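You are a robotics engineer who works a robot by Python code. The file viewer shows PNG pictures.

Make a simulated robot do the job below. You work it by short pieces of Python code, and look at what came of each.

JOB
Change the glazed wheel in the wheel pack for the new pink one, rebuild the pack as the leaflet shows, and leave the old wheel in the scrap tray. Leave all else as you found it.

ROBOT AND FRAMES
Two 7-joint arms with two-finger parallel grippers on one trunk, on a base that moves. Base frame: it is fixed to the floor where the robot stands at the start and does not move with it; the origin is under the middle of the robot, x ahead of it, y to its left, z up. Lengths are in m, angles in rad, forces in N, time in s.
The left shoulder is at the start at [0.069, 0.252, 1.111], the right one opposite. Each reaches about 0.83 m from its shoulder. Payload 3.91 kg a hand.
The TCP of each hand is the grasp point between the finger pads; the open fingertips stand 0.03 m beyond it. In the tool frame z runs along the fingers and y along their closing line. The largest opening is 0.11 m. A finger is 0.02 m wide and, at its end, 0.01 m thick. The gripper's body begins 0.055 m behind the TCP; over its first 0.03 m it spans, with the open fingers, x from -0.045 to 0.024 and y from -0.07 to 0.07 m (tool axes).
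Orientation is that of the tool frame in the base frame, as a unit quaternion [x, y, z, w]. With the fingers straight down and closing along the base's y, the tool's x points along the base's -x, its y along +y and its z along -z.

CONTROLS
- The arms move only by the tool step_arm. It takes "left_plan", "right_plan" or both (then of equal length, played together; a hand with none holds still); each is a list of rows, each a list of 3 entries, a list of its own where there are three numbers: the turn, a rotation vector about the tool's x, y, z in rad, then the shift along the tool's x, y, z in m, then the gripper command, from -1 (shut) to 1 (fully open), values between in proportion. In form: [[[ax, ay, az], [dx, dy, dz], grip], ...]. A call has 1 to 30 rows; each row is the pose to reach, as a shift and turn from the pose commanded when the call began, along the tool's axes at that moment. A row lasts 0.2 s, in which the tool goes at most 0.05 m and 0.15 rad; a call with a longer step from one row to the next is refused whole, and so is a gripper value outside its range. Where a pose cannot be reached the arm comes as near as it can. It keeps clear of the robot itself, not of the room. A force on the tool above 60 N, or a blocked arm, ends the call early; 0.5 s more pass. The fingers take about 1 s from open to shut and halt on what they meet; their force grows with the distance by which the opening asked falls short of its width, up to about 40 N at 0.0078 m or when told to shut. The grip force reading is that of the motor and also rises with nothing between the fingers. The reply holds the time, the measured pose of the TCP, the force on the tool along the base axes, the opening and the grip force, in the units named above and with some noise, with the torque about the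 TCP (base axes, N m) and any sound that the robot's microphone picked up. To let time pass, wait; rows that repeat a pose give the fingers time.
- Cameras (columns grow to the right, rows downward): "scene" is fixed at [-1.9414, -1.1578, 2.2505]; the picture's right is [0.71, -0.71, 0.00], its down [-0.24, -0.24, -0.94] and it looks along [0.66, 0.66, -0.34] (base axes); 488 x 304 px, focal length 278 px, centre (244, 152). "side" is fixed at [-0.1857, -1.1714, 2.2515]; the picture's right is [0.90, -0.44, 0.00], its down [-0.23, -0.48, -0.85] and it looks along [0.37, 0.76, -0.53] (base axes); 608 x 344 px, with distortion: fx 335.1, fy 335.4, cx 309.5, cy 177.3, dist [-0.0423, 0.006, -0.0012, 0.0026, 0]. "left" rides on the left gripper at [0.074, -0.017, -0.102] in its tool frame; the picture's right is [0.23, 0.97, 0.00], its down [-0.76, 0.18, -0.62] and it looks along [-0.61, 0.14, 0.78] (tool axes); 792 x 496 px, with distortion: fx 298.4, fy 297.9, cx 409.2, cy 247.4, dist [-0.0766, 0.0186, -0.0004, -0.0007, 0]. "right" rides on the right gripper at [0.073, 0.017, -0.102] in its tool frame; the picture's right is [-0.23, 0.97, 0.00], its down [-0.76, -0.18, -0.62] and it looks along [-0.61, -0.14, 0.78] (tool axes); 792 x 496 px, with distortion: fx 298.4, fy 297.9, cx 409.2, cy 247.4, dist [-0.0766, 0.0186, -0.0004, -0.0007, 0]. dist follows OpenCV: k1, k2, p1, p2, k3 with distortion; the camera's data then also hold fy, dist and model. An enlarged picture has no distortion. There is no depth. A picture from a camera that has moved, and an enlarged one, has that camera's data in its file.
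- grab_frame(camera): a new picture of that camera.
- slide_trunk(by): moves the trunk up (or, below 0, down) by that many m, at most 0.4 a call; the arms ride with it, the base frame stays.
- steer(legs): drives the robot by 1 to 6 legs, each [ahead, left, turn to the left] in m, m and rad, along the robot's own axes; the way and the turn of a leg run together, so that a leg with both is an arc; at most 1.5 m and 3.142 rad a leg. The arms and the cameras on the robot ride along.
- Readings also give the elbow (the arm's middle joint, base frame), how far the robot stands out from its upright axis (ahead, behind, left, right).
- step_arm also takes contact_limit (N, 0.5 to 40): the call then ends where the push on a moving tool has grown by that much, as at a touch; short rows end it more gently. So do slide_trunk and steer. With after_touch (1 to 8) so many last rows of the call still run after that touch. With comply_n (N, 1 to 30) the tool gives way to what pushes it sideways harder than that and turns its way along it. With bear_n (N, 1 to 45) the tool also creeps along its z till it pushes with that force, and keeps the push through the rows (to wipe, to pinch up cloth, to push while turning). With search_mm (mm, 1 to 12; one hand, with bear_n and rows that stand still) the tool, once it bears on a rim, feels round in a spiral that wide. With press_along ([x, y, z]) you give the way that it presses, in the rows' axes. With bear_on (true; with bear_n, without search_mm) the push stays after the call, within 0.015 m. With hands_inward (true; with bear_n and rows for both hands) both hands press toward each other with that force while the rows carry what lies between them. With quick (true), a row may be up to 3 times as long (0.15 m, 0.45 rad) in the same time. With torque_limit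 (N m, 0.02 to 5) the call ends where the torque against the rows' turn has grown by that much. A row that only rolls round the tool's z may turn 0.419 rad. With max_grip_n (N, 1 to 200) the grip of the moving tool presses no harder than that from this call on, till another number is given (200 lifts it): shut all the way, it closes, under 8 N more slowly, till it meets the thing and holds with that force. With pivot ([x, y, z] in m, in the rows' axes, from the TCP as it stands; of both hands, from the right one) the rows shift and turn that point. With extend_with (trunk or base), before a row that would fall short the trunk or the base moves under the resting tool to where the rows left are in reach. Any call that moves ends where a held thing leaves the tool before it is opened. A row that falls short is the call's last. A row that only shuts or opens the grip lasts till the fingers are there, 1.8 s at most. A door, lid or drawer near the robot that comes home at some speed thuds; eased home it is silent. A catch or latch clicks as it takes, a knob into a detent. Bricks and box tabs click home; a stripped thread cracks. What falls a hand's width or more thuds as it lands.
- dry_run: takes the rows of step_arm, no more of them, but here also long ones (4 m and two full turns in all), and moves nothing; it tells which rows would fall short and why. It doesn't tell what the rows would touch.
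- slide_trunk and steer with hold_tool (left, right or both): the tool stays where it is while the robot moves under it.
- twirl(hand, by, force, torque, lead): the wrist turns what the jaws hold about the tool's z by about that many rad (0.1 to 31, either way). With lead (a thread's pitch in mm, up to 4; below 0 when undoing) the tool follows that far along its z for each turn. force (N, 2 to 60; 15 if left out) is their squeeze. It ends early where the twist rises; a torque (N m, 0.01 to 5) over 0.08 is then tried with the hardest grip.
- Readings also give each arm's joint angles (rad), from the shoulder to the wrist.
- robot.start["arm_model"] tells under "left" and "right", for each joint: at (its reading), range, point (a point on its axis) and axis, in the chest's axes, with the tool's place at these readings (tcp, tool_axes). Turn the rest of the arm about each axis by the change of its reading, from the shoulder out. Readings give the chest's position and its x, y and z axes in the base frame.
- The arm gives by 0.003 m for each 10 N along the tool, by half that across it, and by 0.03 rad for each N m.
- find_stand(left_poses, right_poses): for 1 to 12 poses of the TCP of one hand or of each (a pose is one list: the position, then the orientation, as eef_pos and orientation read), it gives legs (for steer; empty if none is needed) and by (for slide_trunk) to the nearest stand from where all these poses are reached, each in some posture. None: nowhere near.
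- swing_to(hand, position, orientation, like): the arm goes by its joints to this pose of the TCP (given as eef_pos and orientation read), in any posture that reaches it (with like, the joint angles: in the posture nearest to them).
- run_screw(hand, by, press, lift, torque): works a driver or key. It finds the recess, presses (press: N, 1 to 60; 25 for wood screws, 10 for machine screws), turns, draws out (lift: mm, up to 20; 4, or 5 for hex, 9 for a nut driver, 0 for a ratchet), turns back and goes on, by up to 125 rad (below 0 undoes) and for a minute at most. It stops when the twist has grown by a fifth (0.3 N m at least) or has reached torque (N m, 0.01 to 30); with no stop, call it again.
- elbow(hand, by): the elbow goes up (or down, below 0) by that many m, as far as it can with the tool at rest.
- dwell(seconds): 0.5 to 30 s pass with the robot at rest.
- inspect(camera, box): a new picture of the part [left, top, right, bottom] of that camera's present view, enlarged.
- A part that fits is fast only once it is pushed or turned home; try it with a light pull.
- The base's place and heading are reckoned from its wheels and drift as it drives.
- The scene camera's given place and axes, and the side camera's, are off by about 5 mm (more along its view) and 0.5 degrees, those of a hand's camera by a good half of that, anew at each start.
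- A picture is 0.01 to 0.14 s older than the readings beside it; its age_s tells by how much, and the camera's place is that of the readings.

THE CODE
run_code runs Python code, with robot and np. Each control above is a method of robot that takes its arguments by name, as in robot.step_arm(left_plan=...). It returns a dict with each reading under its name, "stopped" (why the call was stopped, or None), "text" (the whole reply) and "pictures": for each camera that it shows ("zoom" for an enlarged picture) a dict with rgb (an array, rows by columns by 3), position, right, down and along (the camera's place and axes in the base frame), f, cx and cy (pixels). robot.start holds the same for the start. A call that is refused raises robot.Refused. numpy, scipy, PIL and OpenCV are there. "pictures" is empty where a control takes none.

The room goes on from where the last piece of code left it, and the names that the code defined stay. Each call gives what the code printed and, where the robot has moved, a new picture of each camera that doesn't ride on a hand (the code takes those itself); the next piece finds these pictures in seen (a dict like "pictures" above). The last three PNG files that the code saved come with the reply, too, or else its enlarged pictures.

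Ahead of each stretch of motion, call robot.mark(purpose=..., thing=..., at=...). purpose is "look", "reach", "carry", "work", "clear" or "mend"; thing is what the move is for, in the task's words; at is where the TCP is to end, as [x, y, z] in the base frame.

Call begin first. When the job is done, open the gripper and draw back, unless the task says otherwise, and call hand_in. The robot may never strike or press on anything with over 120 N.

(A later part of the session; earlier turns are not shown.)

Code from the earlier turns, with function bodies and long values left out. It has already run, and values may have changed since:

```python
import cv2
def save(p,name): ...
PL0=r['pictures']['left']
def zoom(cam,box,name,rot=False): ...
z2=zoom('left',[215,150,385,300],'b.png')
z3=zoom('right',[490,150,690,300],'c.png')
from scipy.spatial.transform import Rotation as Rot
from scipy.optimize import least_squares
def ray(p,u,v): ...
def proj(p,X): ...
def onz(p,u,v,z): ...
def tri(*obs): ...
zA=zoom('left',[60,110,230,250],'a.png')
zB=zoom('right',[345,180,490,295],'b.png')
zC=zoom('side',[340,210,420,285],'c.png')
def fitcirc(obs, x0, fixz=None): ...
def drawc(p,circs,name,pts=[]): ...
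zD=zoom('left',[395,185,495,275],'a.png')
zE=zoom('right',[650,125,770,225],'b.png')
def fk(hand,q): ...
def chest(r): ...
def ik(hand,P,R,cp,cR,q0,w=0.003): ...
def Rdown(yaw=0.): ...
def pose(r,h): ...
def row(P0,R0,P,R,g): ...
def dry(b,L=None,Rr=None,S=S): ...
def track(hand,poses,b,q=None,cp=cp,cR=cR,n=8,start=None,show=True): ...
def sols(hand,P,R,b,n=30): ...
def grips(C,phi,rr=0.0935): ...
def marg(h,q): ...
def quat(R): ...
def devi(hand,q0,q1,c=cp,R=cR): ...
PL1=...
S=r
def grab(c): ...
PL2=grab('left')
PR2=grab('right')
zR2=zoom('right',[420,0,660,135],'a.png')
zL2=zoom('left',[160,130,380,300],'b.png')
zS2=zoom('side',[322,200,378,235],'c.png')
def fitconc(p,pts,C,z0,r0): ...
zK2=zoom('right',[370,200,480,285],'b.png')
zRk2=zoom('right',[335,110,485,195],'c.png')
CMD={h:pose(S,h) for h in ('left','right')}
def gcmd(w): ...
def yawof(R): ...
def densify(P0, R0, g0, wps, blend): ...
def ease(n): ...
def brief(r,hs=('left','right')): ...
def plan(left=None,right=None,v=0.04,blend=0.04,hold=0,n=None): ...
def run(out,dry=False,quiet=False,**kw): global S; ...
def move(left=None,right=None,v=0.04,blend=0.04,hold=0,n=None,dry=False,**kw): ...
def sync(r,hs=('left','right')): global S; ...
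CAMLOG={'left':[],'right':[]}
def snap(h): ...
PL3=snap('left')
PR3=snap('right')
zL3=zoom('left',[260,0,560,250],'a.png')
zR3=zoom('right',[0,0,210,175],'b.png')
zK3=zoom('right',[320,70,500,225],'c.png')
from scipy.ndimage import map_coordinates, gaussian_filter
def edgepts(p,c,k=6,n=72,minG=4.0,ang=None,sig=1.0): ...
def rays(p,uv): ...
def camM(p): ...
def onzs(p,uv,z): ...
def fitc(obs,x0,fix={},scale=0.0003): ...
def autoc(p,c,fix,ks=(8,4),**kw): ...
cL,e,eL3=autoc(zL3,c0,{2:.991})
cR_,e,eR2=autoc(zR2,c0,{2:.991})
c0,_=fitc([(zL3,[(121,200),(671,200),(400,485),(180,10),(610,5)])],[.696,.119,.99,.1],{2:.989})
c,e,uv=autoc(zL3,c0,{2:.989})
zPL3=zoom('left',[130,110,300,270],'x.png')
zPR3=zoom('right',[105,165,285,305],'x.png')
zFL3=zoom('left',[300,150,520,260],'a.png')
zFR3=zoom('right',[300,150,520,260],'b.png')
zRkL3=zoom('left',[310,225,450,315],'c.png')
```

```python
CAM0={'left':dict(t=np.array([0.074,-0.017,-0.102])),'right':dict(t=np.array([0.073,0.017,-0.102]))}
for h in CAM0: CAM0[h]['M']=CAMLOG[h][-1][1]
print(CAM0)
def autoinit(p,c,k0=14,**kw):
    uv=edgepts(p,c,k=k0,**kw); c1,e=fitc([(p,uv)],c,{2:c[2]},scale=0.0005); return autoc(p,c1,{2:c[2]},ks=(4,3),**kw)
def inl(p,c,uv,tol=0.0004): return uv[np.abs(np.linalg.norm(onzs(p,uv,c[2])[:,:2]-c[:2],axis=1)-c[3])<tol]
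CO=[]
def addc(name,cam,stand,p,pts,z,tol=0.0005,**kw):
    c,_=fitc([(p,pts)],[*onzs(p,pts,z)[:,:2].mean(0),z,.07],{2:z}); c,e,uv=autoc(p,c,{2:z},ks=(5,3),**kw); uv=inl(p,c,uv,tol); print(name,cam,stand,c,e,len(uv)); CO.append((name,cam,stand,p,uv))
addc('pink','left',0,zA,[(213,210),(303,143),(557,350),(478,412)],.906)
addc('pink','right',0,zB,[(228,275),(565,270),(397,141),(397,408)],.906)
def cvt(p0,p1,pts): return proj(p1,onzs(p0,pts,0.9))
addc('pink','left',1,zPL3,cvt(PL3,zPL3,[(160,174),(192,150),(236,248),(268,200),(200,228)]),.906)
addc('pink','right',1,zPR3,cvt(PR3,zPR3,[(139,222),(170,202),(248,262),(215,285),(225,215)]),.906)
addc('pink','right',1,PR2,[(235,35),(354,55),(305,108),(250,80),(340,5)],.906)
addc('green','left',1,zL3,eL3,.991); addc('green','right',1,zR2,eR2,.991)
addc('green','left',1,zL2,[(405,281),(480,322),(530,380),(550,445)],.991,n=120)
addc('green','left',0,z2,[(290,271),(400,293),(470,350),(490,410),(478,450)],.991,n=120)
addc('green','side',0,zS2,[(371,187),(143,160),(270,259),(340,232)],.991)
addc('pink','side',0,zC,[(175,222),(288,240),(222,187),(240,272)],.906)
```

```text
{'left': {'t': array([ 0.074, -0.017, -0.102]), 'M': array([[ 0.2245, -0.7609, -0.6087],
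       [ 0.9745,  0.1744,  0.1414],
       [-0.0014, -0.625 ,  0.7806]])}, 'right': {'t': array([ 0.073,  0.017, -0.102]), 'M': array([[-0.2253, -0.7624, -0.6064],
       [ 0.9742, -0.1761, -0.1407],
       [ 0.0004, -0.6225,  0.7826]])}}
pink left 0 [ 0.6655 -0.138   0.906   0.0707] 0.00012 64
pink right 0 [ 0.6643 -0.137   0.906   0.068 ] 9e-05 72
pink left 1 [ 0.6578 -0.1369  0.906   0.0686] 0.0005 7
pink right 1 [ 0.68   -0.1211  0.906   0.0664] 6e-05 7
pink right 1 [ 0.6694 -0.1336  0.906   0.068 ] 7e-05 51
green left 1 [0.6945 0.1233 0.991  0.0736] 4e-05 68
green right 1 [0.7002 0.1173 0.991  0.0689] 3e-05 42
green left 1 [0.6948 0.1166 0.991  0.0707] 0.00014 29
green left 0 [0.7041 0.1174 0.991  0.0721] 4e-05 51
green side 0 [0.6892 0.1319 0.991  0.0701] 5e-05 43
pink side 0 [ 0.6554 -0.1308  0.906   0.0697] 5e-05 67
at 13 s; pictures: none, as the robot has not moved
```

```python
CO=[c for c in CO if len(c[4])>10]
def labelpts(p):
    im=p['rgb'].astype(float); m=((im[...,1]>0.8*im[...,0])&(im[...,2]<0.8*im[...,1])&(im[...,0]>100)&(im[...,0]>im[...,1])).astype(np.uint8)
    cs,_=cv2.findContours(m,cv2.RETR_EXTERNAL,cv2.CHAIN_APPROX_NONE); c=max(cs,key=cv2.contourArea)[:,0]; return c[::8].astype(float)
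addc('pink','left',1,zPL3,labelpts(zPL3),.906); addc('pink','right',1,zPR3,labelpts(zPR3),.906)
PO=[]
def addp(name,*obs):
    for cam,st,p,u,v in obs: PO.append((name,cam,st,p,np.array([[u,v]],float)))
addp('h1',('right',1,zRk2,640,210),('right',1,zR3,696,190),('side',0,zC,262,112))
addp('h2',('right',1,zRk2,469,252),('right',1,zR3,772,338),('left',1,zRkL3,426,104),('side',0,zC,284,135))
addp('h3',('right',1,zRk2,303,293),('right',1,zK3,24,288),('left',1,zRkL3,276,186),('side',0,zC,308,159))
addp('h4',('right',1,zRk2,143,333),('right',1,zK3,87,408),('left',1,zRkL3,138,262),('side',0,zC,333,183))
addp('rc1',('right',1,zRk2,87,406),('left',1,zRkL3,118,335))
addp('rc2',('right',1,zRk2,43,296),('right',1,zK3,73,469))
addp('rc3',('right',1,zRk2,719,125),('right',1,zR3,605,120))
addp('rc4',('right',1,zRk2,734,248),('right',1,zR3,700,86))
addp('b1',('right',1,zK2,437,152),('right',1,zK3,304,106))
addp('b2',('right',1,zK2,291,183),('right',1,zK3,344,250))
addp('b3',('right',1,zK2,466,268),('right',1,zK3,450,66))
addp('b4',('right',1,zK2,327,295),('right',1,zK3,478,217))
addp('b1low',('right',1,zK2,429,73),('left',1,zRkL3,626,337),('right',1,zK3,313,76))
addp('s1',('left',0,z2,537,165),('right',0,z3,410,119),('left',1,zL2,454,69))
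FO=[('left',zFL3,163,111,1,-1,.06),('left',zFL3,628,211,1,1,.06),('left',zFL3,581,330,-1,1,.06),('right',zFR3,157,229,1,-1,.06),('right',zFR3,199,333,-1,-1,.06),('right',zFR3,571,141,1,1,.06),
    ('left',z2,363,20,1,-1,.11),('left',z2,366,147,-1,-1,.11),('left',zL2,461,82,1,-1,.11),('left',zL2,463,190,-1,-1,.11),('right',z3,119,60,1,1,.11),('right',z3,121,158,-1,1,.11),('left',zD,737,280,-1,1,.11)]
def BA(CO,PO,FO,verbose=True,odo=0.006,usef=True):
    cams=['left','right','side']; stands=sorted({o[2] for o in CO+PO}-{REF})
    cn=sorted({o[0] for o in CO}); pn=sorted({o[0] for o in PO})
    x0=[0.]*18+[0.]*(3*len(stands))+[0.009,0.0,0.03]
    for n_ in cn:
        o=[o for o in CO if o[0]==n_][0]; x0+=list(fitc([(o[3],o[4])],[*onzs(o[3],o[4],Z0[n_])[:,:2].mean(0),Z0[n_],.07],{2:Z0[n_]})[0])
    for n_ in pn: x0+=list(tri(*[(o[3],*o[4][0]) for o in PO if o[0]==n_])[0])
    iS=18; iF=iS+3*len(stands); iC=iF+3; iP=iC+4*len(cn)
    RC=[rays(o[3],o[4]) for o in CO]; RP=[rays(o[3],o[4])[0] for o in PO]; RF=[rays(o[1],[(o[2],o[3])])[0] for o in FO]
    def cam(x,c,st,p):
        i=cams.index(c); M=camM(p); o=np.array(p['position'])+M@x[6*i:6*i+3]; M=M@Rot.from_rotvec(x[6*i+3:6*i+6]).as_matrix()
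        if st!=REF and c!='side':
            j=iS+3*stands.index(st); Rz=Rot.from_euler('z',x[j+2]).as_matrix(); c0=np.array([.5,.1,0]); o=Rz@(o-c0)+c0+[x[j],x[j+1],0]; M=Rz@M
        return o,M
    def res(x):
        out=[]
        for o_,rr in zip(CO,RC):
            o,M=cam(x,*o_[1:4]); c=x[iC+4*cn.index(o_[0]):][:4]; d=rr@M.T; t=(c[2]-o[2])/d[:,2]; X=o+d*t[:,None]
            out.append((np.linalg.norm(X[:,:2]-c[:2],axis=1)-c[3])/np.linalg.norm(X-o,axis=1)/0.0005*np.sqrt(6/len(rr)))
        for o_,rr in zip(PO,RP):
            o,M=cam(x,*o_[1:4]); X=M.T@(x[iP+3*pn.index(o_[0]):][:3]-o); d=X/np.linalg.norm(X)-rr/np.linalg.norm(rr); out.append(d/0.0008)
        if usef:
          for (h,p,u,v,sx,sy,w),rr in zip(FO,RF):
            i=cams.index(h); M=CAM0[h]['M']; o=CAM0[h]['t']+M@x[6*i:6*i+3]; M=M@Rot.from_rotvec(x[6*i+3:6*i+6]).as_matrix()
            X=M.T@(np.array([sx*x[iF],sy*(w/2+x[iF+1]),x[iF+2]])-o); out.append((X/np.linalg.norm(X)-rr/np.linalg.norm(rr))/0.003)
        out+= [x[0:3]/.003,x[3:6]/.005,x[6:9]/.003,x[9:12]/.005,x[12:15]/.01,x[15:18]/.01,x[iS:iF]/np.tile([odo,odo,.01],len(stands)),(x[iF:iC]-[.009,0,.03])/[.002,.001,.001]]
        return np.concatenate(out)
    s=least_squares(res,x0,x_scale=0.001,loss='soft_l1'); x=s.x
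    if verbose:
        print('cost',s.cost,len(s.fun)); 
        for i,c in enumerate(cams): print(c,x[6*i:6*i+6])
        print('stands',stands,x[iS:iF],'finger',x[iF:iC])
        for i,n_ in enumerate(cn): print(n_,x[iC+4*i:][:4])
        for i,n_ in enumerate(pn): print(n_,x[iP+3*i:][:3])
    return x,s
REF=1; Z0=dict(pink=.906,green=.991)
x,s=BA(CO,PO,FO)
print(s.fun[-(18+3+3+3*len(FO)):].round(1))
```

```text
pink left 1 [ 0.6617 -0.1342  0.906   0.0709] 0.0001 62
pink right 1 [ 0.671  -0.1299  0.906   0.0677] 0.00018 72
cost 61.46006127620984 795
left [ 0.0004 -0.0001  0.006  -0.0033  0.0005 -0.002 ]
right [ 0.0019  0.0021 -0.0113 -0.0009  0.0056 -0.0022]
side [ 0.0038  0.0019  0.007   0.0012  0.0035 -0.0016]
stands [0] [-0.0033 -0.0005  0.0035] finger [0.0097 0.0016 0.03  ]
green [0.6954 0.1231 0.9972 0.0701]
pink [ 0.6657 -0.1324  0.9065  0.0698]
b1 [ 0.9558 -0.0194  0.9079]
b1low [ 0.9557 -0.0194  0.8651]
b2 [ 0.9565 -0.0627  0.9085]
b3 [ 0.9993 -0.0185  0.9087]
b4 [ 1.     -0.0619  0.9087]
h1 [0.8368 0.0406 0.8833]
h2 [ 0.8376 -0.009   0.883 ]
h3 [ 0.8386 -0.0588  0.8832]
h4 [ 0.8399 -0.1086  0.8832]
rc1 [ 0.8585 -0.1329  0.8836]
rc2 [ 0.8224 -0.1335  0.8832]
rc3 [0.8185 0.0649 0.883 ]
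rc4 [0.8542 0.0658 0.8826]
s1 [0.6265 0.1879 0.8752]
[-0.1  1.1  0.3  1.   1.2 -0.   0.6 -0.1 -0.1 -0.1 -2.8 -0.5 -0.  -3.1 -0.2  0.6 -2.5 -0.7  0.4  1.2  0.5  0.6  0.3  0.3  0.2  1.   0.4  0.5  0.7  0.3 -0.3
 -2.  -0.5 -0.2  0.4  0.1  0.1  0.2 -0.   0.1 -0.   2.  -0.7  0.1 -0.4  0.6  0.7 -3.8 -0.2  1.1 -0.4  0.4  0.2  0.7  0.1  0.3 -0.2 -0.5 -0.1  0.4  0.3  1.6
  0. ]
at 13 s; pictures: none, as the robot has not moved
```

```python
CAL={'left':x[0:6].copy(),'right':x[6:12].copy(),'side':x[12:18].copy()}
def fx(p,c):
    q=dict(p); M=camM(p); q['position']=np.array(p['position'])+M@CAL[c][:3]; M=M@Rot.from_rotvec(CAL[c][3:]).as_matrix(); q['right'],q['down'],q['along']=M.T; return q
C=np.array([0.6954,0.1231,0.9972])
for p,lst in ((fx(zL3,'left'),(('green',[(121,200),(671,200),(400,485),(180,10),(610,5)],.995),('flange',[(241,265),(550,262),(400,420),(280,365),(520,355)],1.002),('cap',[(278,290),(515,285),(400,408),(320,378)],1.018),('knob',[(350,322),(444,320),(397,369),(397,277)],1.039))),
   (fx(zR2,'right'),(('green',[(41,120),(48,0),(80,305),(320,463),(500,410),(660,258),(780,0)],.995),('flange',[(206,140),(233,0),(270,285),(365,322),(500,270),(600,130),(637,0)],1.0),('cap',[(277,140),(312,0),(390,274),(500,235),(580,120),(608,10),(315,238)],1.02),('knob',[(414,120),(450,162),(533,60),(495,15),(440,40),(505,135)],1.04)))):
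    for nm,pts,z in lst: print(nm,fitconc(p,pts,C,z,.04))
p=fx(zR3,'right')
def zatr(p,u,v,C,r):
    o,d=ray(p,u,v); a=d[:2]@d[:2]; b_=2*d[:2]@(o[:2]-C[:2]); c=(o[:2]-C[:2])@(o[:2]-C[:2])-r*r; return (o+d*(-b_-np.sqrt(b_*b_-4*a*c))/(2*a))[2]
print([round(zatr(p,u,v,C,0.1),4) for u,v in [(170,220),(230,220),(280,220),(325,220),(360,200),(398,200)]])
print('puck',fitcirc([(fx(zD,'left'),[(198,275),(558,255),(385,120),(365,410),(260,160),(490,368),(250,376),(510,157)]),(fx(zE,'right'),[(202,355),(619,170),(530,100),(290,425),(400,132),(450,368),(290,205),(570,270)])],[.66,.38,.86,.06]))
pk=[(372,72),(486,72),(430,11),(428,135)]
print([fitc([(fx(PL2,'left'),pk)],[.66,.38,z,.06],{2:z}) for z in (.86,.885)],[fitc([(fx(zD,'left'),[(198,275),(558,255),(385,120),(365,410)])],[.66,.38,z,.06],{2:z}) for z in (.86,.885)])
```

```text
green (array([0.9974, 0.0994]), np.float64(0.00020780788113584981))
flange (array([1.0089, 0.055 ]), np.float64(0.0002693500836712256))
cap (array([1.0245, 0.0399]), np.float64(0.0004644909054562995))
knob (array([1.0425, 0.0149]), np.float64(0.0003084773837479748))
green (array([0.9979, 0.0992]), np.float64(0.0009619004802970737))
flange (array([1.0097, 0.0544]), np.float64(0.0007910642120009675))
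cap (array([1.025 , 0.0397]), np.float64(0.0005654677627422702))
knob (array([1.045 , 0.0136]), np.float64(0.0003621786101277862))
[np.float64(0.9979), np.float64(0.9836), np.float64(0.97), np.float64(0.9561), np.float64(0.9435), np.float64(0.9293)]
puck (array([0.6573, 0.3765, 0.8855, 0.0595]), np.float64(0.0009390349242017392))
[(array([0.6576, 0.3782, 0.86  , 0.0641]), 0.00011), (array([0.6532, 0.3783, 0.885 , 0.0598]), 0.00012)] [(array([0.6751, 0.3846, 0.86  , 0.0633]), 3e-05), (array([0.658 , 0.3771, 0.885 , 0.0599]), 3e-05)]
at 13 s; pictures: none, as the robot has not moved
```

```python
def camtcp(p,h):
    R=camM(p)@CAM0[h]['M'].T; U,_,Vt=np.linalg.svd(R); R=U@Vt
    return np.array(p['position'])-R@CAM0[h]['t'],R
for h,p in (('left',PL3),('right',PR3)):
    P,R=camtcp(p,h); print(h,P-CMD[h][0],Rot.from_matrix(R@CMD[h][1].T).as_rotvec())
CMD['left']=(camtcp(PL3,'left')[0],CMD['left'][1])
robot.mark(purpose='reach',thing='yellow cap',at=[0.6954,0.1231,1.0575])
r=move([([0.6954,0.1231,1.08],Rdown(-0.8),gcmd(0.05)),([0.6954,0.1231,1.0575],Rdown(-0.8),gcmd(0.045))],v=0.025)
p=snap('left'); print(camtcp(p,'left')[0]-CMD['left'][0]); PL4=p
zL4=zoom('left',[280,90,540,290],'a.png')
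```

```text
left [0.0012 0.0014 0.0002] [-0.0008 -0.0018  0.0033]
right [-0.0008 -0.0011  0.0004] [-0.0042  0.0014 -0.0028]
t 14.3 stopped: None
  left [0.6923 0.1227 1.0577] yaw -0.799 z [ 0.  0. -1.] F [0.3, 0.0, -0.1] T [0.01, -0.04, -0.02] open 0.0452 gf 0.0 q [ 2.48  0.4  -1.53  2.04  1.99 -1.57  0.85]
  >> left joints allow a turn about the tool's z of: [3.84, -2.443]
[-0.003  -0.0003  0.0002]
at 14 s; pictures: scene, side, a.png
```

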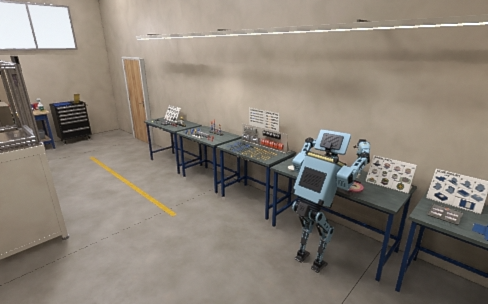

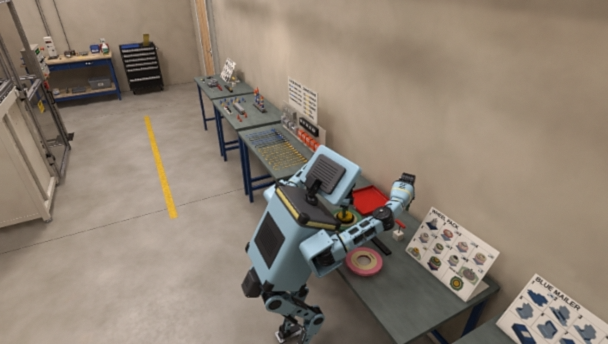

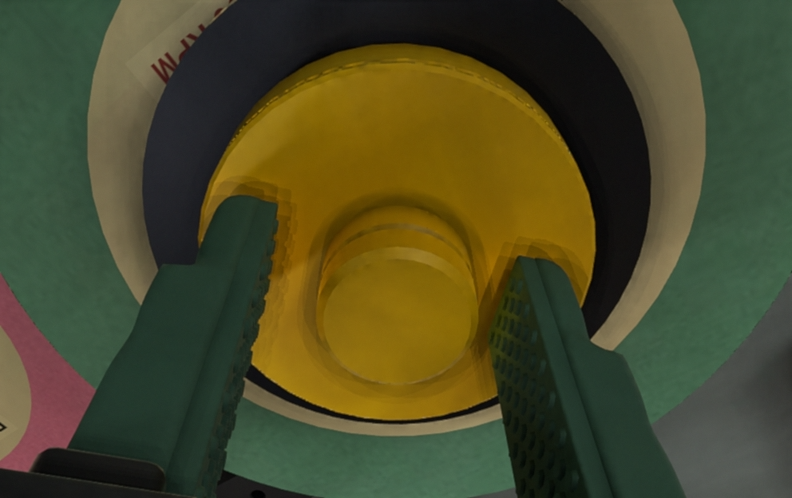

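```python
def lab(p,h,c,fix=None,ks=(8,3),**kw):
    q=fx(p,h); c,e,uv=autoc(q,np.array(c,float),fix if fix is not None else {2:c[2]},ks=ks,**kw); uv=inl(q,c,uv,0.0004); return c,e,uv
c,e,uv=lab(PL4,'left',[.6954,.1231,.9972,.07],ks=(6,3)); print(c,e,len(uv))
c,e,uv=lab(zL4,'left',[*c[:2],.9972,.07],ks=(10,4)); print(c,e,len(uv)); CO.append(('green','left',1,zL4,uv))
print(fitc([(fx(zL4,'left'),[(318,318),(477,310),(397,384),(340,362),(460,358)])],[.696,.123,1.042,.015],{2:1.042}))
print(S['chest position'],S['robot x, y, heading'])
```

```text
[0.6933 0.1231 0.9972 0.07  ] 5e-05 60
[0.6936 0.1232 0.9972 0.07  ] 4e-05 40
(array([0.6944, 0.1232, 1.042 , 0.0148]), 5e-05)
[0.3781, 0.0802, 1.1194] [0.3235, 0.0821, 0.003]
at 14 s; pictures: none, as the robot has not moved
```

```python
def at(p,h,PR=None):
    P,R=PR if PR is not None else CMD[h]
    q=dict(p); q['position']=P+R@CAM0[h]['t']; q['right'],q['down'],q['along']=(R@CAM0[h]['M']).T; return q
c,e,uv=lab(at(zL4,'left'),'left',[.6965,.1235,.9972,.07],ks=(10,4)); print(c,e)
CL=c[:2].copy()
robot.mark(purpose='reach',thing='yellow cap',at=[*CL,1.0575])
r=move([([*CL,1.0575],None,-1)],n=1,hold=4,max_grip_n=30)
robot.mark(purpose='work',thing='yellow cap',at=[*CL,1.07])
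r=move([([*CL,1.07],None,-1)],v=0.004,contact_limit=12)
```

```text
[0.6967 0.1237 0.9972 0.07  ] 3e-05
t 15.4 stopped: None
  left [0.695  0.124  1.0588] yaw -0.801 z [ 0.002 -0.001 -1.   ] F [1.2, 2.3, -0.1] T [-0.06, 0.0, 0.01] open 0.0292 gf 27.4 q [ 2.49  0.4  -1.55  2.03  1.99 -1.56  0.84]
  >> left joints allow a turn about the tool's z of: [3.84, -2.443]
t 16.9 stopped: None
  left [0.6939 0.1231 1.0689] yaw -0.801 z [ 0.002 -0.001 -1.   ] F [-0.5, 0.3, -1.0] T [-0.01, 0.03, 0.02] open 0.0291 gf 27.6 q [ 2.5   0.39 -1.53  2.01  2.01 -1.58  0.83]
  >> left joints allow a turn about the tool's z of: [3.84, -2.443] | heard: pop
at 17 s; pictures: scene, side
```

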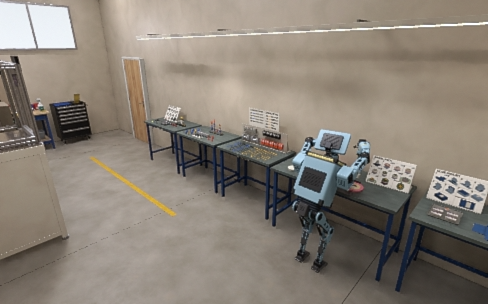

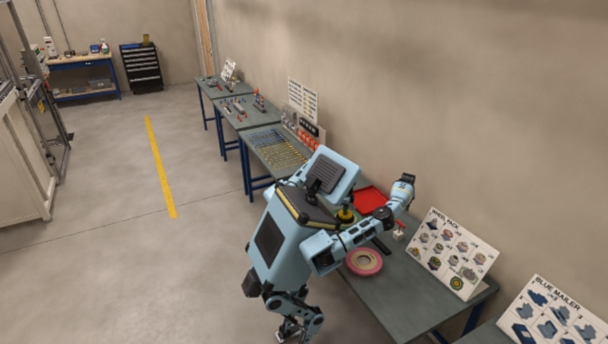

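```python
print('puck2',onz(fx(PL0,'left'),570,240,.885),onz(fx(PL1,'left'),752,168,.885),'tray',[onz(fx(PL3,'left'),u,v,.895) for u,v in [(560,195),(598,310),(775,252)]],[onz(fx(PR2,'right'),u,v,.895) for u,v in [(572,158),(747,130)]])
print(fitc([(fx(PL1,'left'),[(697,185),(720,211),(765,124),(720,148),(770,196)])],[.63,.63,.885,.06],{2:.885}))
robot.mark(purpose='carry',thing='yellow cap',at=[0.63,0.63,0.97])
r=move([([*CL,1.13],None,-1),([0.66,0.35,1.12],Rdown(-0.5),-1),([0.63,0.625,1.06],Rdown(-0.2),-1),([0.63,0.625,0.99],Rdown(-0.2),-1)],blend=0.03)
PL5=snap('left'); save(PL5,'a.png'); PR5=snap('right')
zS5=zoom('side',[322,200,378,235],'c.png')
```

```text
puck2 [0.6135 0.6189 0.885 ] [0.6417 0.6188 0.885 ] tray [array([0.8828, 0.2215, 0.895 ]), array([1.145 , 0.2208, 0.895 ]), array([1.1587, 0.4825, 0.895 ])] [array([0.8896, 0.209 , 0.895 ]), array([0.8992, 0.4691, 0.895 ])]
(array([0.6423, 0.622 , 0.885 , 0.0712]), 3e-05)
t 20.1 stopped: None
  left [0.6436 0.4914 1.0895] yaw -0.350 z [-0.    -0.002 -1.   ] F [0.3, 0.1, -0.3] T [0.0, -0.03, 0.0] open 0.0291 gf 27.5 q [ 2.51  1.54 -1.41  2.22  1.97 -2.02  0.43]
  >> left hand out of reach, approached as far as the arm can: row 12 (row 12: joint 1, 6 at its end (1 is at the shoulder); short by 0.004 m and 0.0 rad) | left joints allow a turn about the tool's z of: [3.316, -2.443]
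at 20 s; pictures: scene, side, a.png, c.png
```

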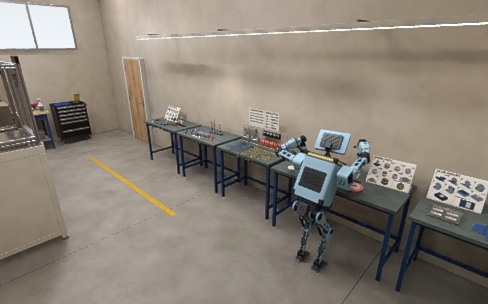

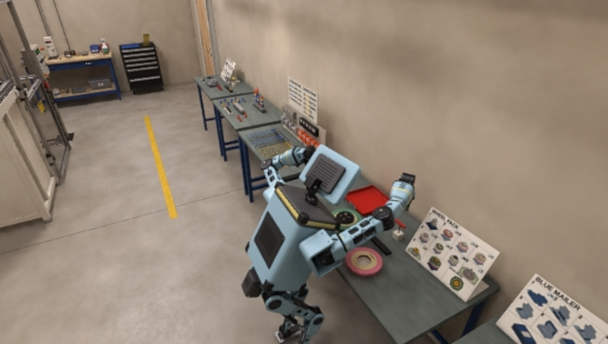

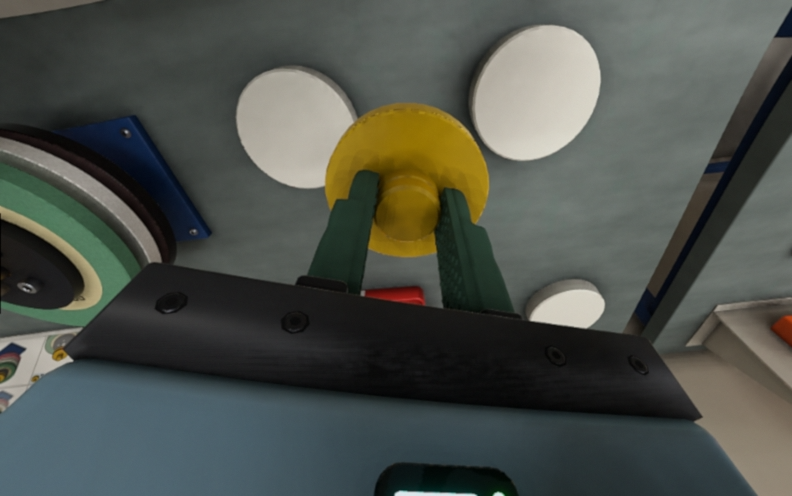

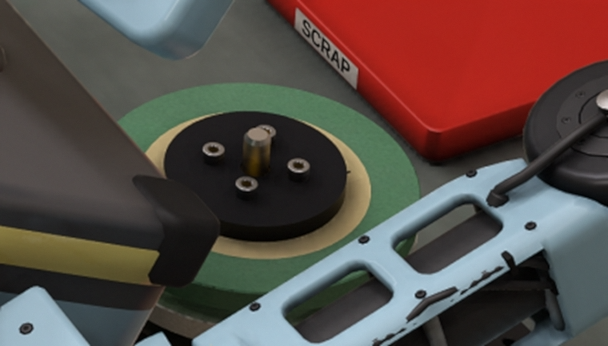

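```python
print('pucks',fitc([(fx(PL5,'left'),[(236,115),(290,68),(305,188),(260,165)])],[.65,.38,.885,.06],{2:.885}),fitc([(fx(PL5,'left'),[(474,110),(600,75),(550,25),(525,160)])],[.63,.63,.885,.06],{2:.885}))
w=[([0.80,0.53,1.0],Rdown(-0.35),-1),([0.81,0.535,0.925],Rdown(-0.35),-1)]
move(w,dry=True)
cp,cR=chest(S); track('left',[(a[0],a[1]) for a in w],(0,0),q=np.array(S['left_joint angles']),cp=cp,cR=cR)
```

```text
pucks (array([0.6523, 0.3763, 0.885 , 0.058 ]), 3e-05) (array([0.6494, 0.6139, 0.885 , 0.0597]), 7e-05)
every row is in reach
left [0.8  0.53 1.  ] yaw -0.35 [ 2.28  1.28 -1.59  1.75  1.66 -1.74  0.13] 0.0 elbow [0.52 0.64 1.14]
left [0.81  0.535 0.925] yaw -0.35 [ 2.16  1.28 -1.66  1.73  1.59 -1.55  0.1 ] 0.0 elbow [0.52 0.64 1.12]
at 20 s; pictures: scene, side
```

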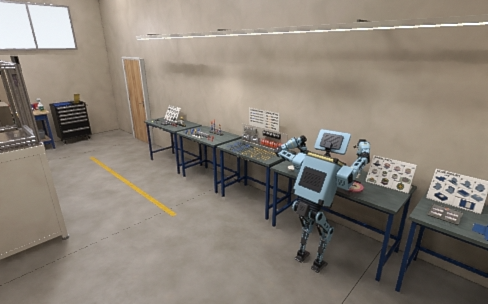

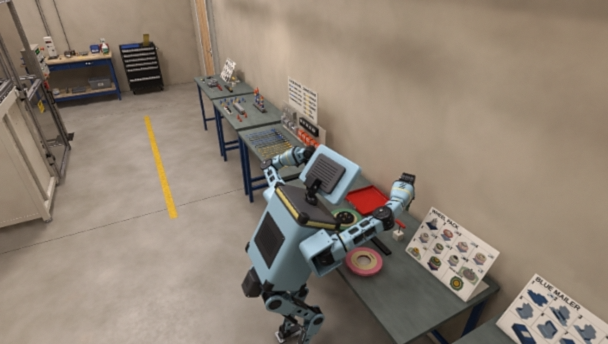

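```python
robot.mark(purpose='carry',thing='yellow cap',at=[0.81,0.535,0.908])
r=move(w,blend=0.04)
r=move([([0.81,0.535,0.90],None,-1)],v=0.005,contact_limit=4)
CAP_AT=pose(r,'left'); save(snap('left'),'a.png')
```

```text
t 22.3 stopped: None
  left [0.8109 0.5359 0.9226] yaw -0.350 z [ 0.  0. -1.] F [0.1, 0.3, -1.3] T [0.02, 0.01, -0.03] open 0.0291 gf 27.3 q [ 2.29  1.27 -1.83  1.72  1.63 -1.51  0.1 ]
  >> left joints allow a turn about the tool's z of: [2.967, -2.793]
t 24.0 stopped: stopped in row 6 (left hand): the force on the tool changed by as much as was asked; the commanded pose now lies on the row's line, as far along as the tool got
  left [0.8107 0.534  0.9073] yaw -0.350 z [ 0.  0. -1.] F [-1.4, 0.8, 0.2] T [0.02, 0.0, 0.02] open 0.0291 gf 27.8 q [ 2.26  1.27 -1.83  1.72  1.61 -1.47  0.1 ]
  >> left joints allow a turn about the tool's z of: [2.967, -2.793] | stopped in row 6 (left hand): the force on the tool changed by as much as was asked; the commanded pose now lies on the row's line, as far along as the tool got
at 24 s; pictures: scene, side, a.png
```

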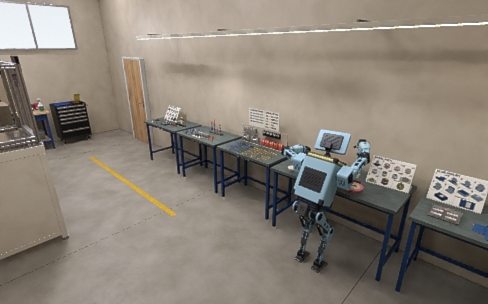

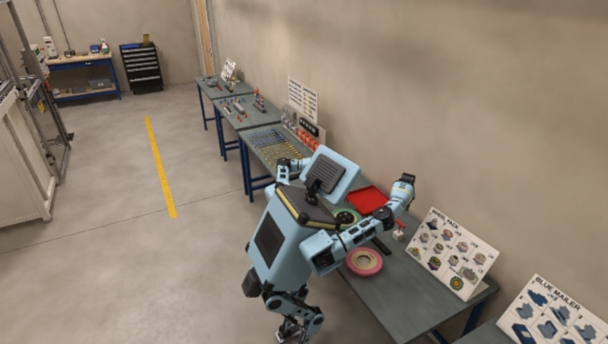

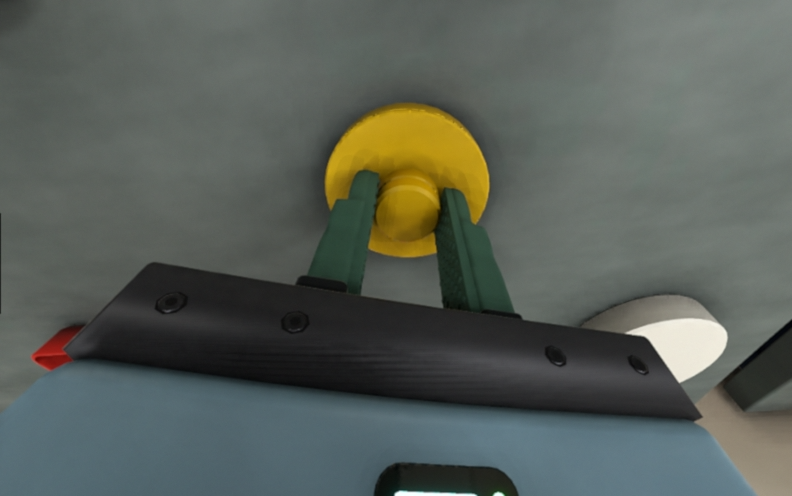

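```python
a=fx(zK2,'right'); b2=fx(zK3,'right')
print('hole',onz(a,380,225,.9085))
# handle: silhouette fit of a rounded box
def redmask(p):
    im=p['rgb'].astype(float); return (im[...,0]>1.9*im[...,1])&(im[...,0]>50)
def hull(p):
    m=redmask(p).astype(np.uint8); cs,_=cv2.findContours(m,cv2.RETR_EXTERNAL,cv2.CHAIN_APPROX_NONE); return max(cs,key=cv2.contourArea)[:,0].astype(float)
zK3b=zoom('right',[360,75,450,200],'a.png')
def supp(p,q):
    c=q[:3]; Rz=Rot.from_euler('z',q[3]).as_matrix(); rr=q[7]
    V=np.array([[i*(q[4]-rr),j*(q[5]-rr),k*(q[6]-rr)] for i in(-1,1) for j in(-1,1) for k in(-1,1)])@Rz.T+c
    uv=proj(p,V); dep=(V-p['position'])@p['along']; return (uv@DIRS.T+(rr*p['f']/dep)[:,None]).max(0)
th=np.linspace(0,2*np.pi,48,endpoint=False); DIRS=np.c_[np.cos(th),np.sin(th)]
obs=[(a,(hull(a)@DIRS.T).max(0)+.5),(b2,(hull(b2)@DIRS.T).max(0)+.5)]
s=least_squares(lambda q:np.concatenate([supp(p,q)-h for p,h in obs]),[.978,-.04,.98,0,.008,.04,.008,.004],x_scale=.001); print(s.x,np.std(s.fun)); KEY=s.x
sd=fx(zS5,'side')
print('screws from side',[onz(sd,u,v,1.015) for u,v in [(213,149),(246,184),(298,166),(266,131)]],'stud',onz(sd,257,134,1.04))
```

```text
hole [ 0.9776 -0.0408  0.9085]
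[ 0.978  -0.0404  0.9749  0.0216  0.0077  0.0397  0.0085  0.0046] 0.8589200511516965
screws from side [array([0.6779, 0.1427, 1.015 ]), array([0.6784, 0.1056, 1.015 ]), array([0.715 , 0.1065, 1.015 ]), array([0.7155, 0.1436, 1.015 ])] stud [0.6911 0.1168 1.04  ]
at 24 s; pictures: a.png
```

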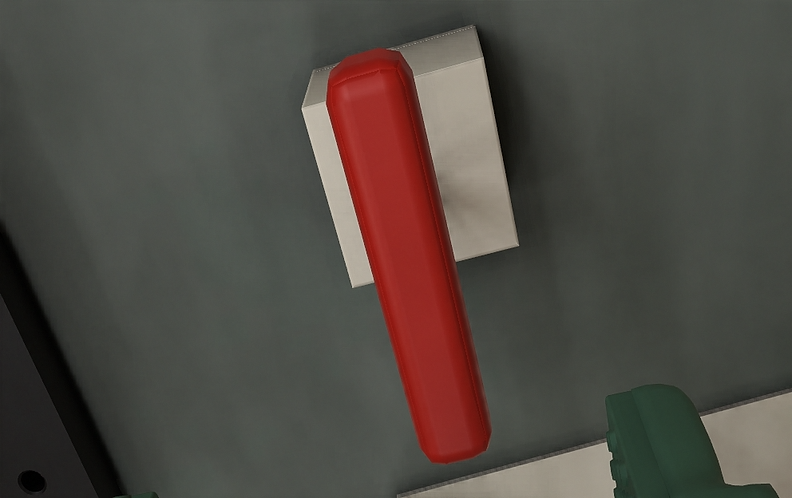

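```python
def Rt(yaw,tilt):  # fingers leaning toward the tool's -x (away from the camera side)
    return Rdown(yaw)@Rot.from_euler('y',-tilt).as_matrix()
print(Rt(-np.pi/2,0.44)[:,2])
def keyfit(p,q0):
    h=(hull(p)@DIRS.T).max(0)+.5
    def full(q): return np.r_[q[0],q[1],q0[2],q[2],q0[4:]]
    s=least_squares(lambda q:supp(p,full(q))-h,[q0[0],q0[1],q0[3]],x_scale=.001); return s.x,np.std(s.fun)
k,e=keyfit(fx(at(zK3b,'right'),'right'),KEY); print(k,e)
RK=Rdown(-np.pi/2+k[2])
robot.mark(purpose='clear',thing='yellow cap',at=[0.71,0.31,1.10])
r=move([(CMD['left'][0],None,gcmd(0.055))],n=1,hold=1,quiet=True)
Lw=[(CMD['left'][0]+[0,0,0.09],None,gcmd(0.06)),([0.71,0.31,1.10],Rt(-np.pi/2,0.44),gcmd(0.07))]
Rw=[([k[0],k[1],1.03],RK,gcmd(0.04)),([k[0],k[1],0.98],RK,gcmd(0.035))]
move(Lw,Rw,dry=True)
robot.mark(purpose='reach',thing='hex key',at=[k[0],k[1],0.98])
r=move(Lw,Rw)
PL6=snap('left');PR6=snap('right'); save(PL6,'a.png'); save(PR6,'b.png')
```

```text
[ 0.     -0.4259 -0.9048]
[ 0.9791 -0.0386  0.0227] 0.6804312467903612
every row is in reach
t 28.4 stopped: None
  left [0.7081 0.3096 1.0998] yaw -1.568 z [ 0.003 -0.423 -0.906] F [0.2, 0.2, -0.3] T [-0.02, 0.0, 0.0] open 0.0688 gf 0.0 q [ 2.49  1.18 -1.49  2.15  2.18 -1.48 -0.51]
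  right [ 0.979  -0.0397  0.9814] yaw -1.545 z [-0.004 -0.004 -1.   ] F [-0.1, -0.2, 0.1] T [0.0, 0.0, 0.03] open 0.0356 gf 0.1 q [ 2.25  0.2  -1.73  0.9  -1.36  1.59 -0.91]
  >> left joints allow a turn about the tool's z of: [2.618, -3.491] | right joints allow a turn about the tool's z of: [4.014, -2.094]
at 28 s; pictures: scene, side, a.png, b.png
```

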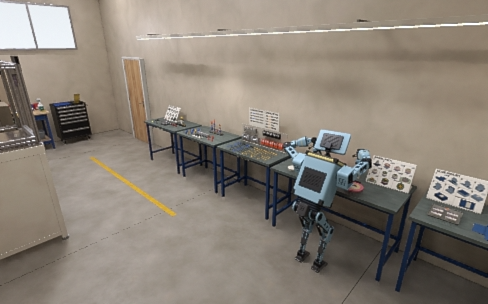

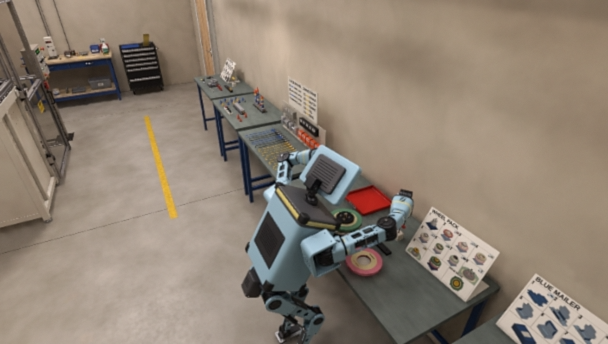

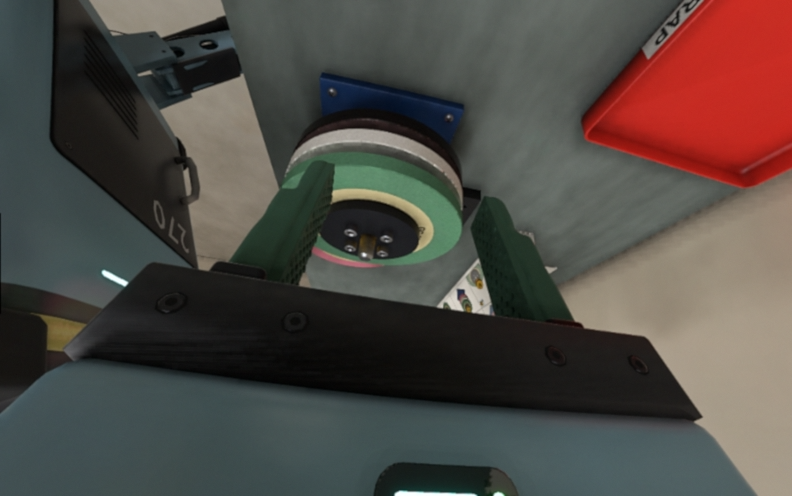

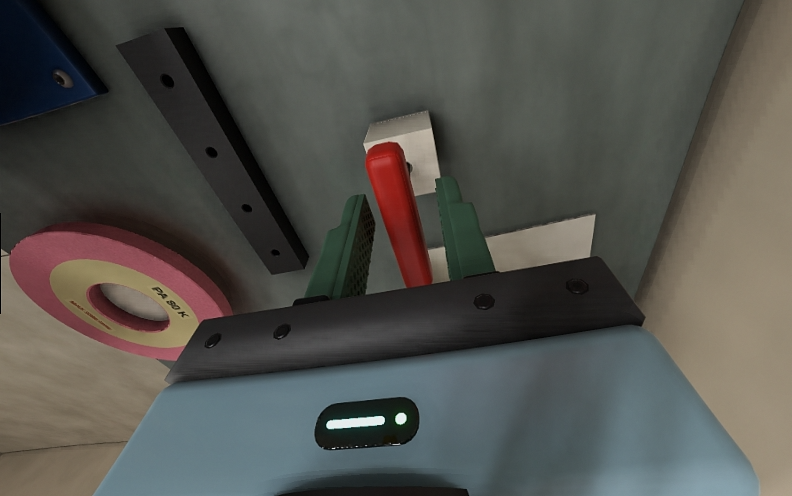

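```python
zK6=zoom('right',[320,100,500,290],'a.png')
zL6=zoom('left',[305,185,437,268],'b.png')
zL6b=zoom('left',[270,60,480,270],'c.png')
q=fx(at(zK6,'right'),'right')
h=(hull(q)@DIRS.T).max(0)+.5; ok=DIRS[:,1]<0.1
def full(v): return np.r_[v[0],v[1],KEY[2],k[2],KEY[4:]]
s=least_squares(lambda v:(supp(q,full(v))-h)[(DIRS[:,1]<-0.1)],k[:2],x_scale=.001); print(s.x,np.std(s.fun),CMD['right'][0])
```

```text
[ 0.9792 -0.039 ] 0.7544515334796906 [ 0.9791 -0.0386  0.98  ]
at 28 s; pictures: a.png, b.png, c.png
```

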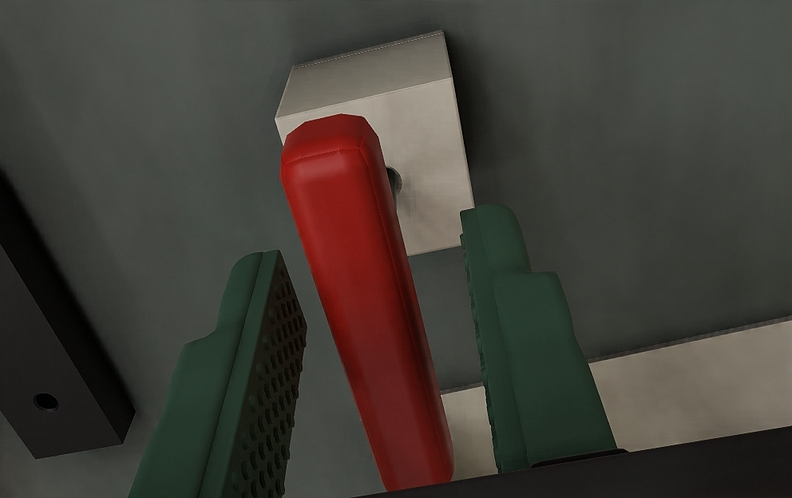

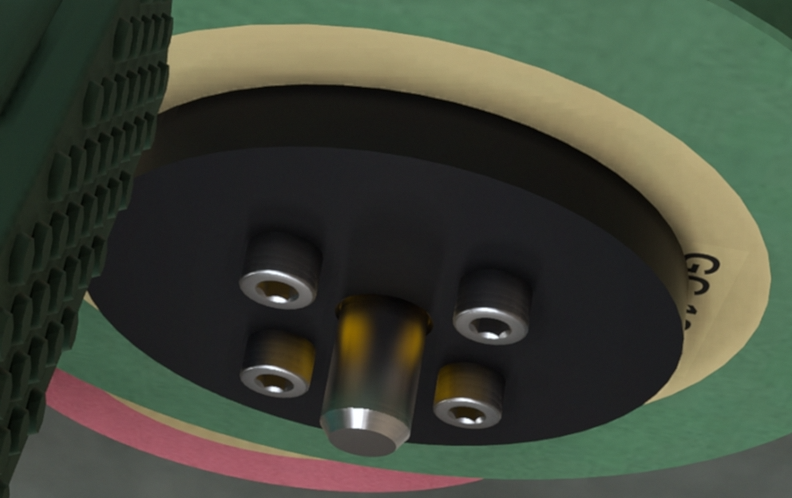

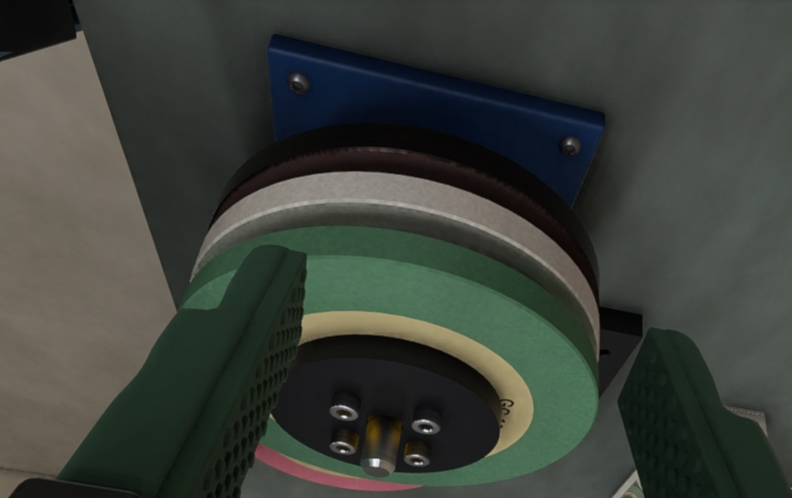

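```python
c,e,uv=lab(zL6b,'left',[.6954,.1231,.9972,.07],fix={3:.07},ks=(8,3)); print('label',c,e,len(uv)); CO.append(('green','left',1,zL6b,uv))
q=fx(zL6,'left')
for dz in (0.018,0.02,0.022):
    X=np.array([onz(q,u,v,c[2]+dz) for u,v in [(277,290),(491,326),(467,411),(275,381)]]); print(dz,X[:,:2].tolist(),X.mean(0)[:2]-c[:2])
print('stud top',fitconc(q,[(328,440),(398,445),(362,428),(362,456)],c,1.04,.006))
print('flange top',fitconc(q,[(250,147),(400,159),(600,233),(683,335),(600,425),(500,444),(200,380),(92,290)],c,1.01,.055))
print('flange bottom',fitconc(q,[(320,85),(200,100),(500,112),(640,190)],c,.997,.055))
q=fx(zL6b,'left')
print([round(zatr(q,u,v,c,0.1),4) for u,v in [(380,255),(380,226),(380,202),(380,172),(380,150),(380,123)]])
KEYGRIP=(np.array([0.9792,-0.0389,0.98]),RK)
robot.mark(purpose='reach',thing='hex key',at=KEYGRIP[0].tolist())
r=move(right=[(KEYGRIP[0],RK,-1)],n=1,hold=3,max_grip_n=200)
PR7=snap('right'); zK7=zoom('right',[320,100,500,290],'a.png')
robot.mark(purpose='carry',thing='hex key',at=[0.80,0.08,1.16])
r=move(right=[(KEYGRIP[0]+[0,0,0.07],RK,-1)],v=0.02)
zK8=zoom('right',[340,100,470,200],'b.png')
```

```text
label [0.6952 0.1248 0.9964 0.07  ] 7e-05 36
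0.018 [[0.67608066395657, 0.13868790032334194], [0.7136402301663229, 0.14003933703478194], [0.7142778455821928, 0.10328844638009893], [0.6770846712426292, 0.10142239484691001]] [ 0.0001 -0.0039]
0.02 [[0.6763043891783652, 0.14251065125542123], [0.7133456166576949, 0.14384343753875606], [0.7139744326970408, 0.10759972553191716], [0.6772945407170208, 0.10575942634041435]] [0.     0.0001]
0.022 [[0.6765281144001605, 0.14633340218750046], [0.7130510031490669, 0.14764753804273018], [0.7136710198118886, 0.11191100468373544], [0.6775044101914124, 0.11009645783391875]] [-0.      0.0042]
stud top (array([1.1594, 0.2909]), np.float64(0.0))
flange top (array([1.0087, 0.0545]), np.float64(0.0006282060383919964))
flange bottom (array([0.996 , 0.0543]), np.float64(0.0005742630377315727))
[np.float64(0.9939), np.float64(0.9804), np.float64(0.9686), np.float64(0.9532), np.float64(0.9412), np.float64(0.9258)]
t 29.8 stopped: None
  right [ 0.9791 -0.0397  0.9814] yaw -1.548 z [-0.007 -0.004 -1.   ] F [-0.3, 1.0, 0.5] T [-0.01, 0.02, 0.02] open 0.0151 gf 40.3 q [ 2.25  0.2  -1.73  0.9  -1.36  1.59 -0.91]
  >> right joints allow a turn about the tool's z of: [4.014, -2.094]
t 31.4 stopped: None
  right [ 0.9783 -0.0395  1.0509] yaw -1.548 z [-0.007 -0.004 -1.   ] F [-0.6, 0.0, -0.5] T [0.02, 0.02, -0.05] open 0.0151 gf 39.6 q [ 2.34  0.16 -1.69  0.79 -1.33  1.71 -0.96]
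  >> right joints allow a turn about the tool's z of: [4.014, -1.92]
at 31 s; pictures: scene, side, a.png, b.png
```

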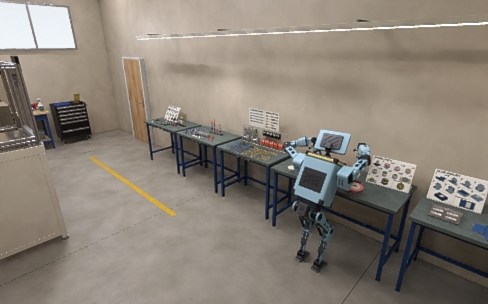

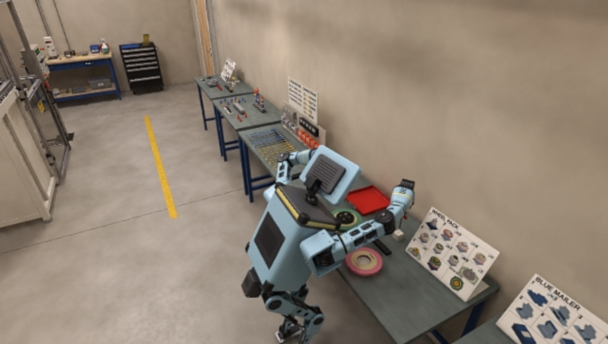

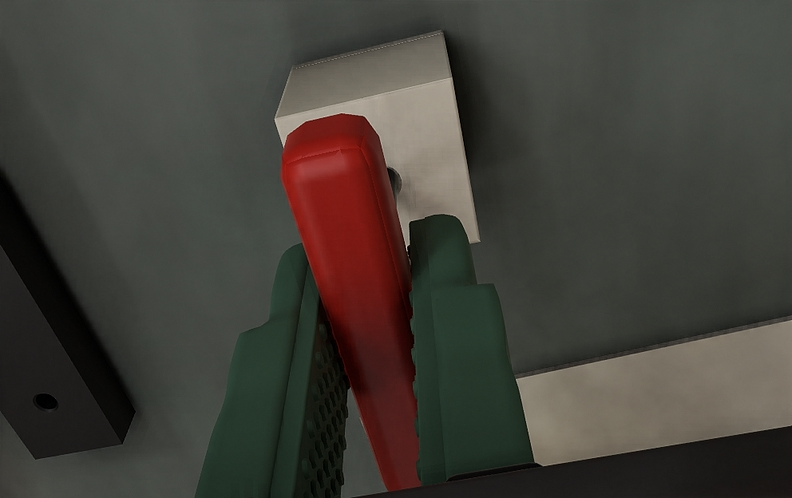

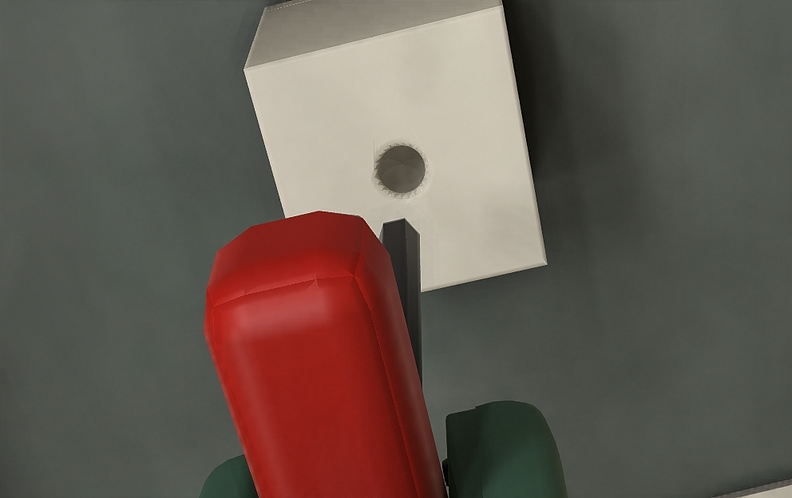

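```python
def toolcam(p,h): return fx(at(p,h,(np.zeros(3),np.eye(3))),h)
q=toolcam(zK8,'right')
for uv in [(402,230),(402,219),(384,224),(420,236)]:
    o,d=ray(q,*uv); print(uv,o+d*(0-o[0])/d[0])
print('hole (CMD frame)',onz(fx(at(zK8,'right'),'right'),401,168,.9085))
o,d=ray(q,402,230); TIP=o+d*(0-o[0])/d[0]
C=np.array([0.6955,0.1238]); A0=np.radians(46.7)
SCR={n:C+0.026*np.array([np.cos(A0+i*np.pi/2),np.sin(A0+i*np.pi/2)]) for i,n in enumerate(['FL','NL','NR','FR'])}; print(SCR)
zt=1.017+TIP[2]
Rw=[([0.96,-0.03,zt+0.035],RK,-1),([*SCR['FR'],zt+0.045],RK,-1),([*SCR['FR'],zt+0.025],RK,-1)]
move(right=Rw,dry=True)
```

```text
(402, 230) [0.     0.0008 0.1145]
(402, 219) [0.     0.0008 0.1195]
(384, 224) [ 0.     -0.0022  0.1191]
(420, 236) [0.     0.0037 0.11  ]
hole (CMD frame) [ 0.9799 -0.0377  0.9085]
{'FL': array([0.7133, 0.1427]), 'NL': array([0.6766, 0.1416]), 'NR': array([0.6777, 0.1049]), 'FR': array([0.7144, 0.106 ])}
every row is in reach
at 31 s; pictures: scene, side
```

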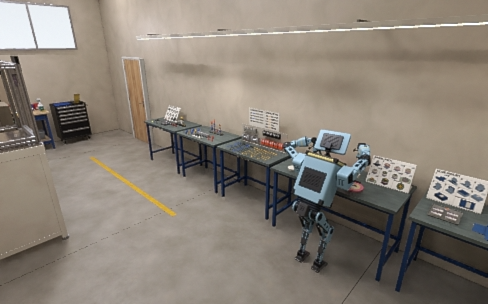

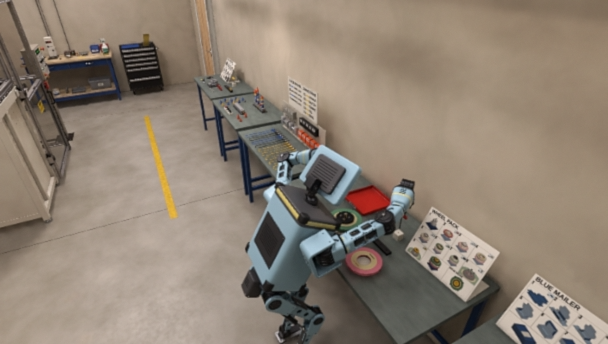

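```python
robot.mark(purpose='carry',thing='hex key',at=[*SCR['FR'],zt+0.025])
r=move(right=Rw)
PR9=snap('right'); PL9=snap('left')
zR9=zoom('right',[335,70,467,170],'a.png'); zL9=zoom('left',[305,205,437,300],'b.png'); save(PR9,'c.png')
```

```text
t 34.3 stopped: None
  right [0.7138 0.1069 1.1571] yaw -1.548 z [-0.007 -0.004 -1.   ] F [0.0, 1.2, -1.4] T [0.01, -0.02, 0.01] open 0.0151 gf 40.1 q [ 2.65  0.15 -1.49  1.62 -0.99  1.7  -0.07]
  >> right joints allow a turn about the tool's z of: [1.396, -2.967]
at 34 s; pictures: scene, side, a.png, b.png, c.png
```

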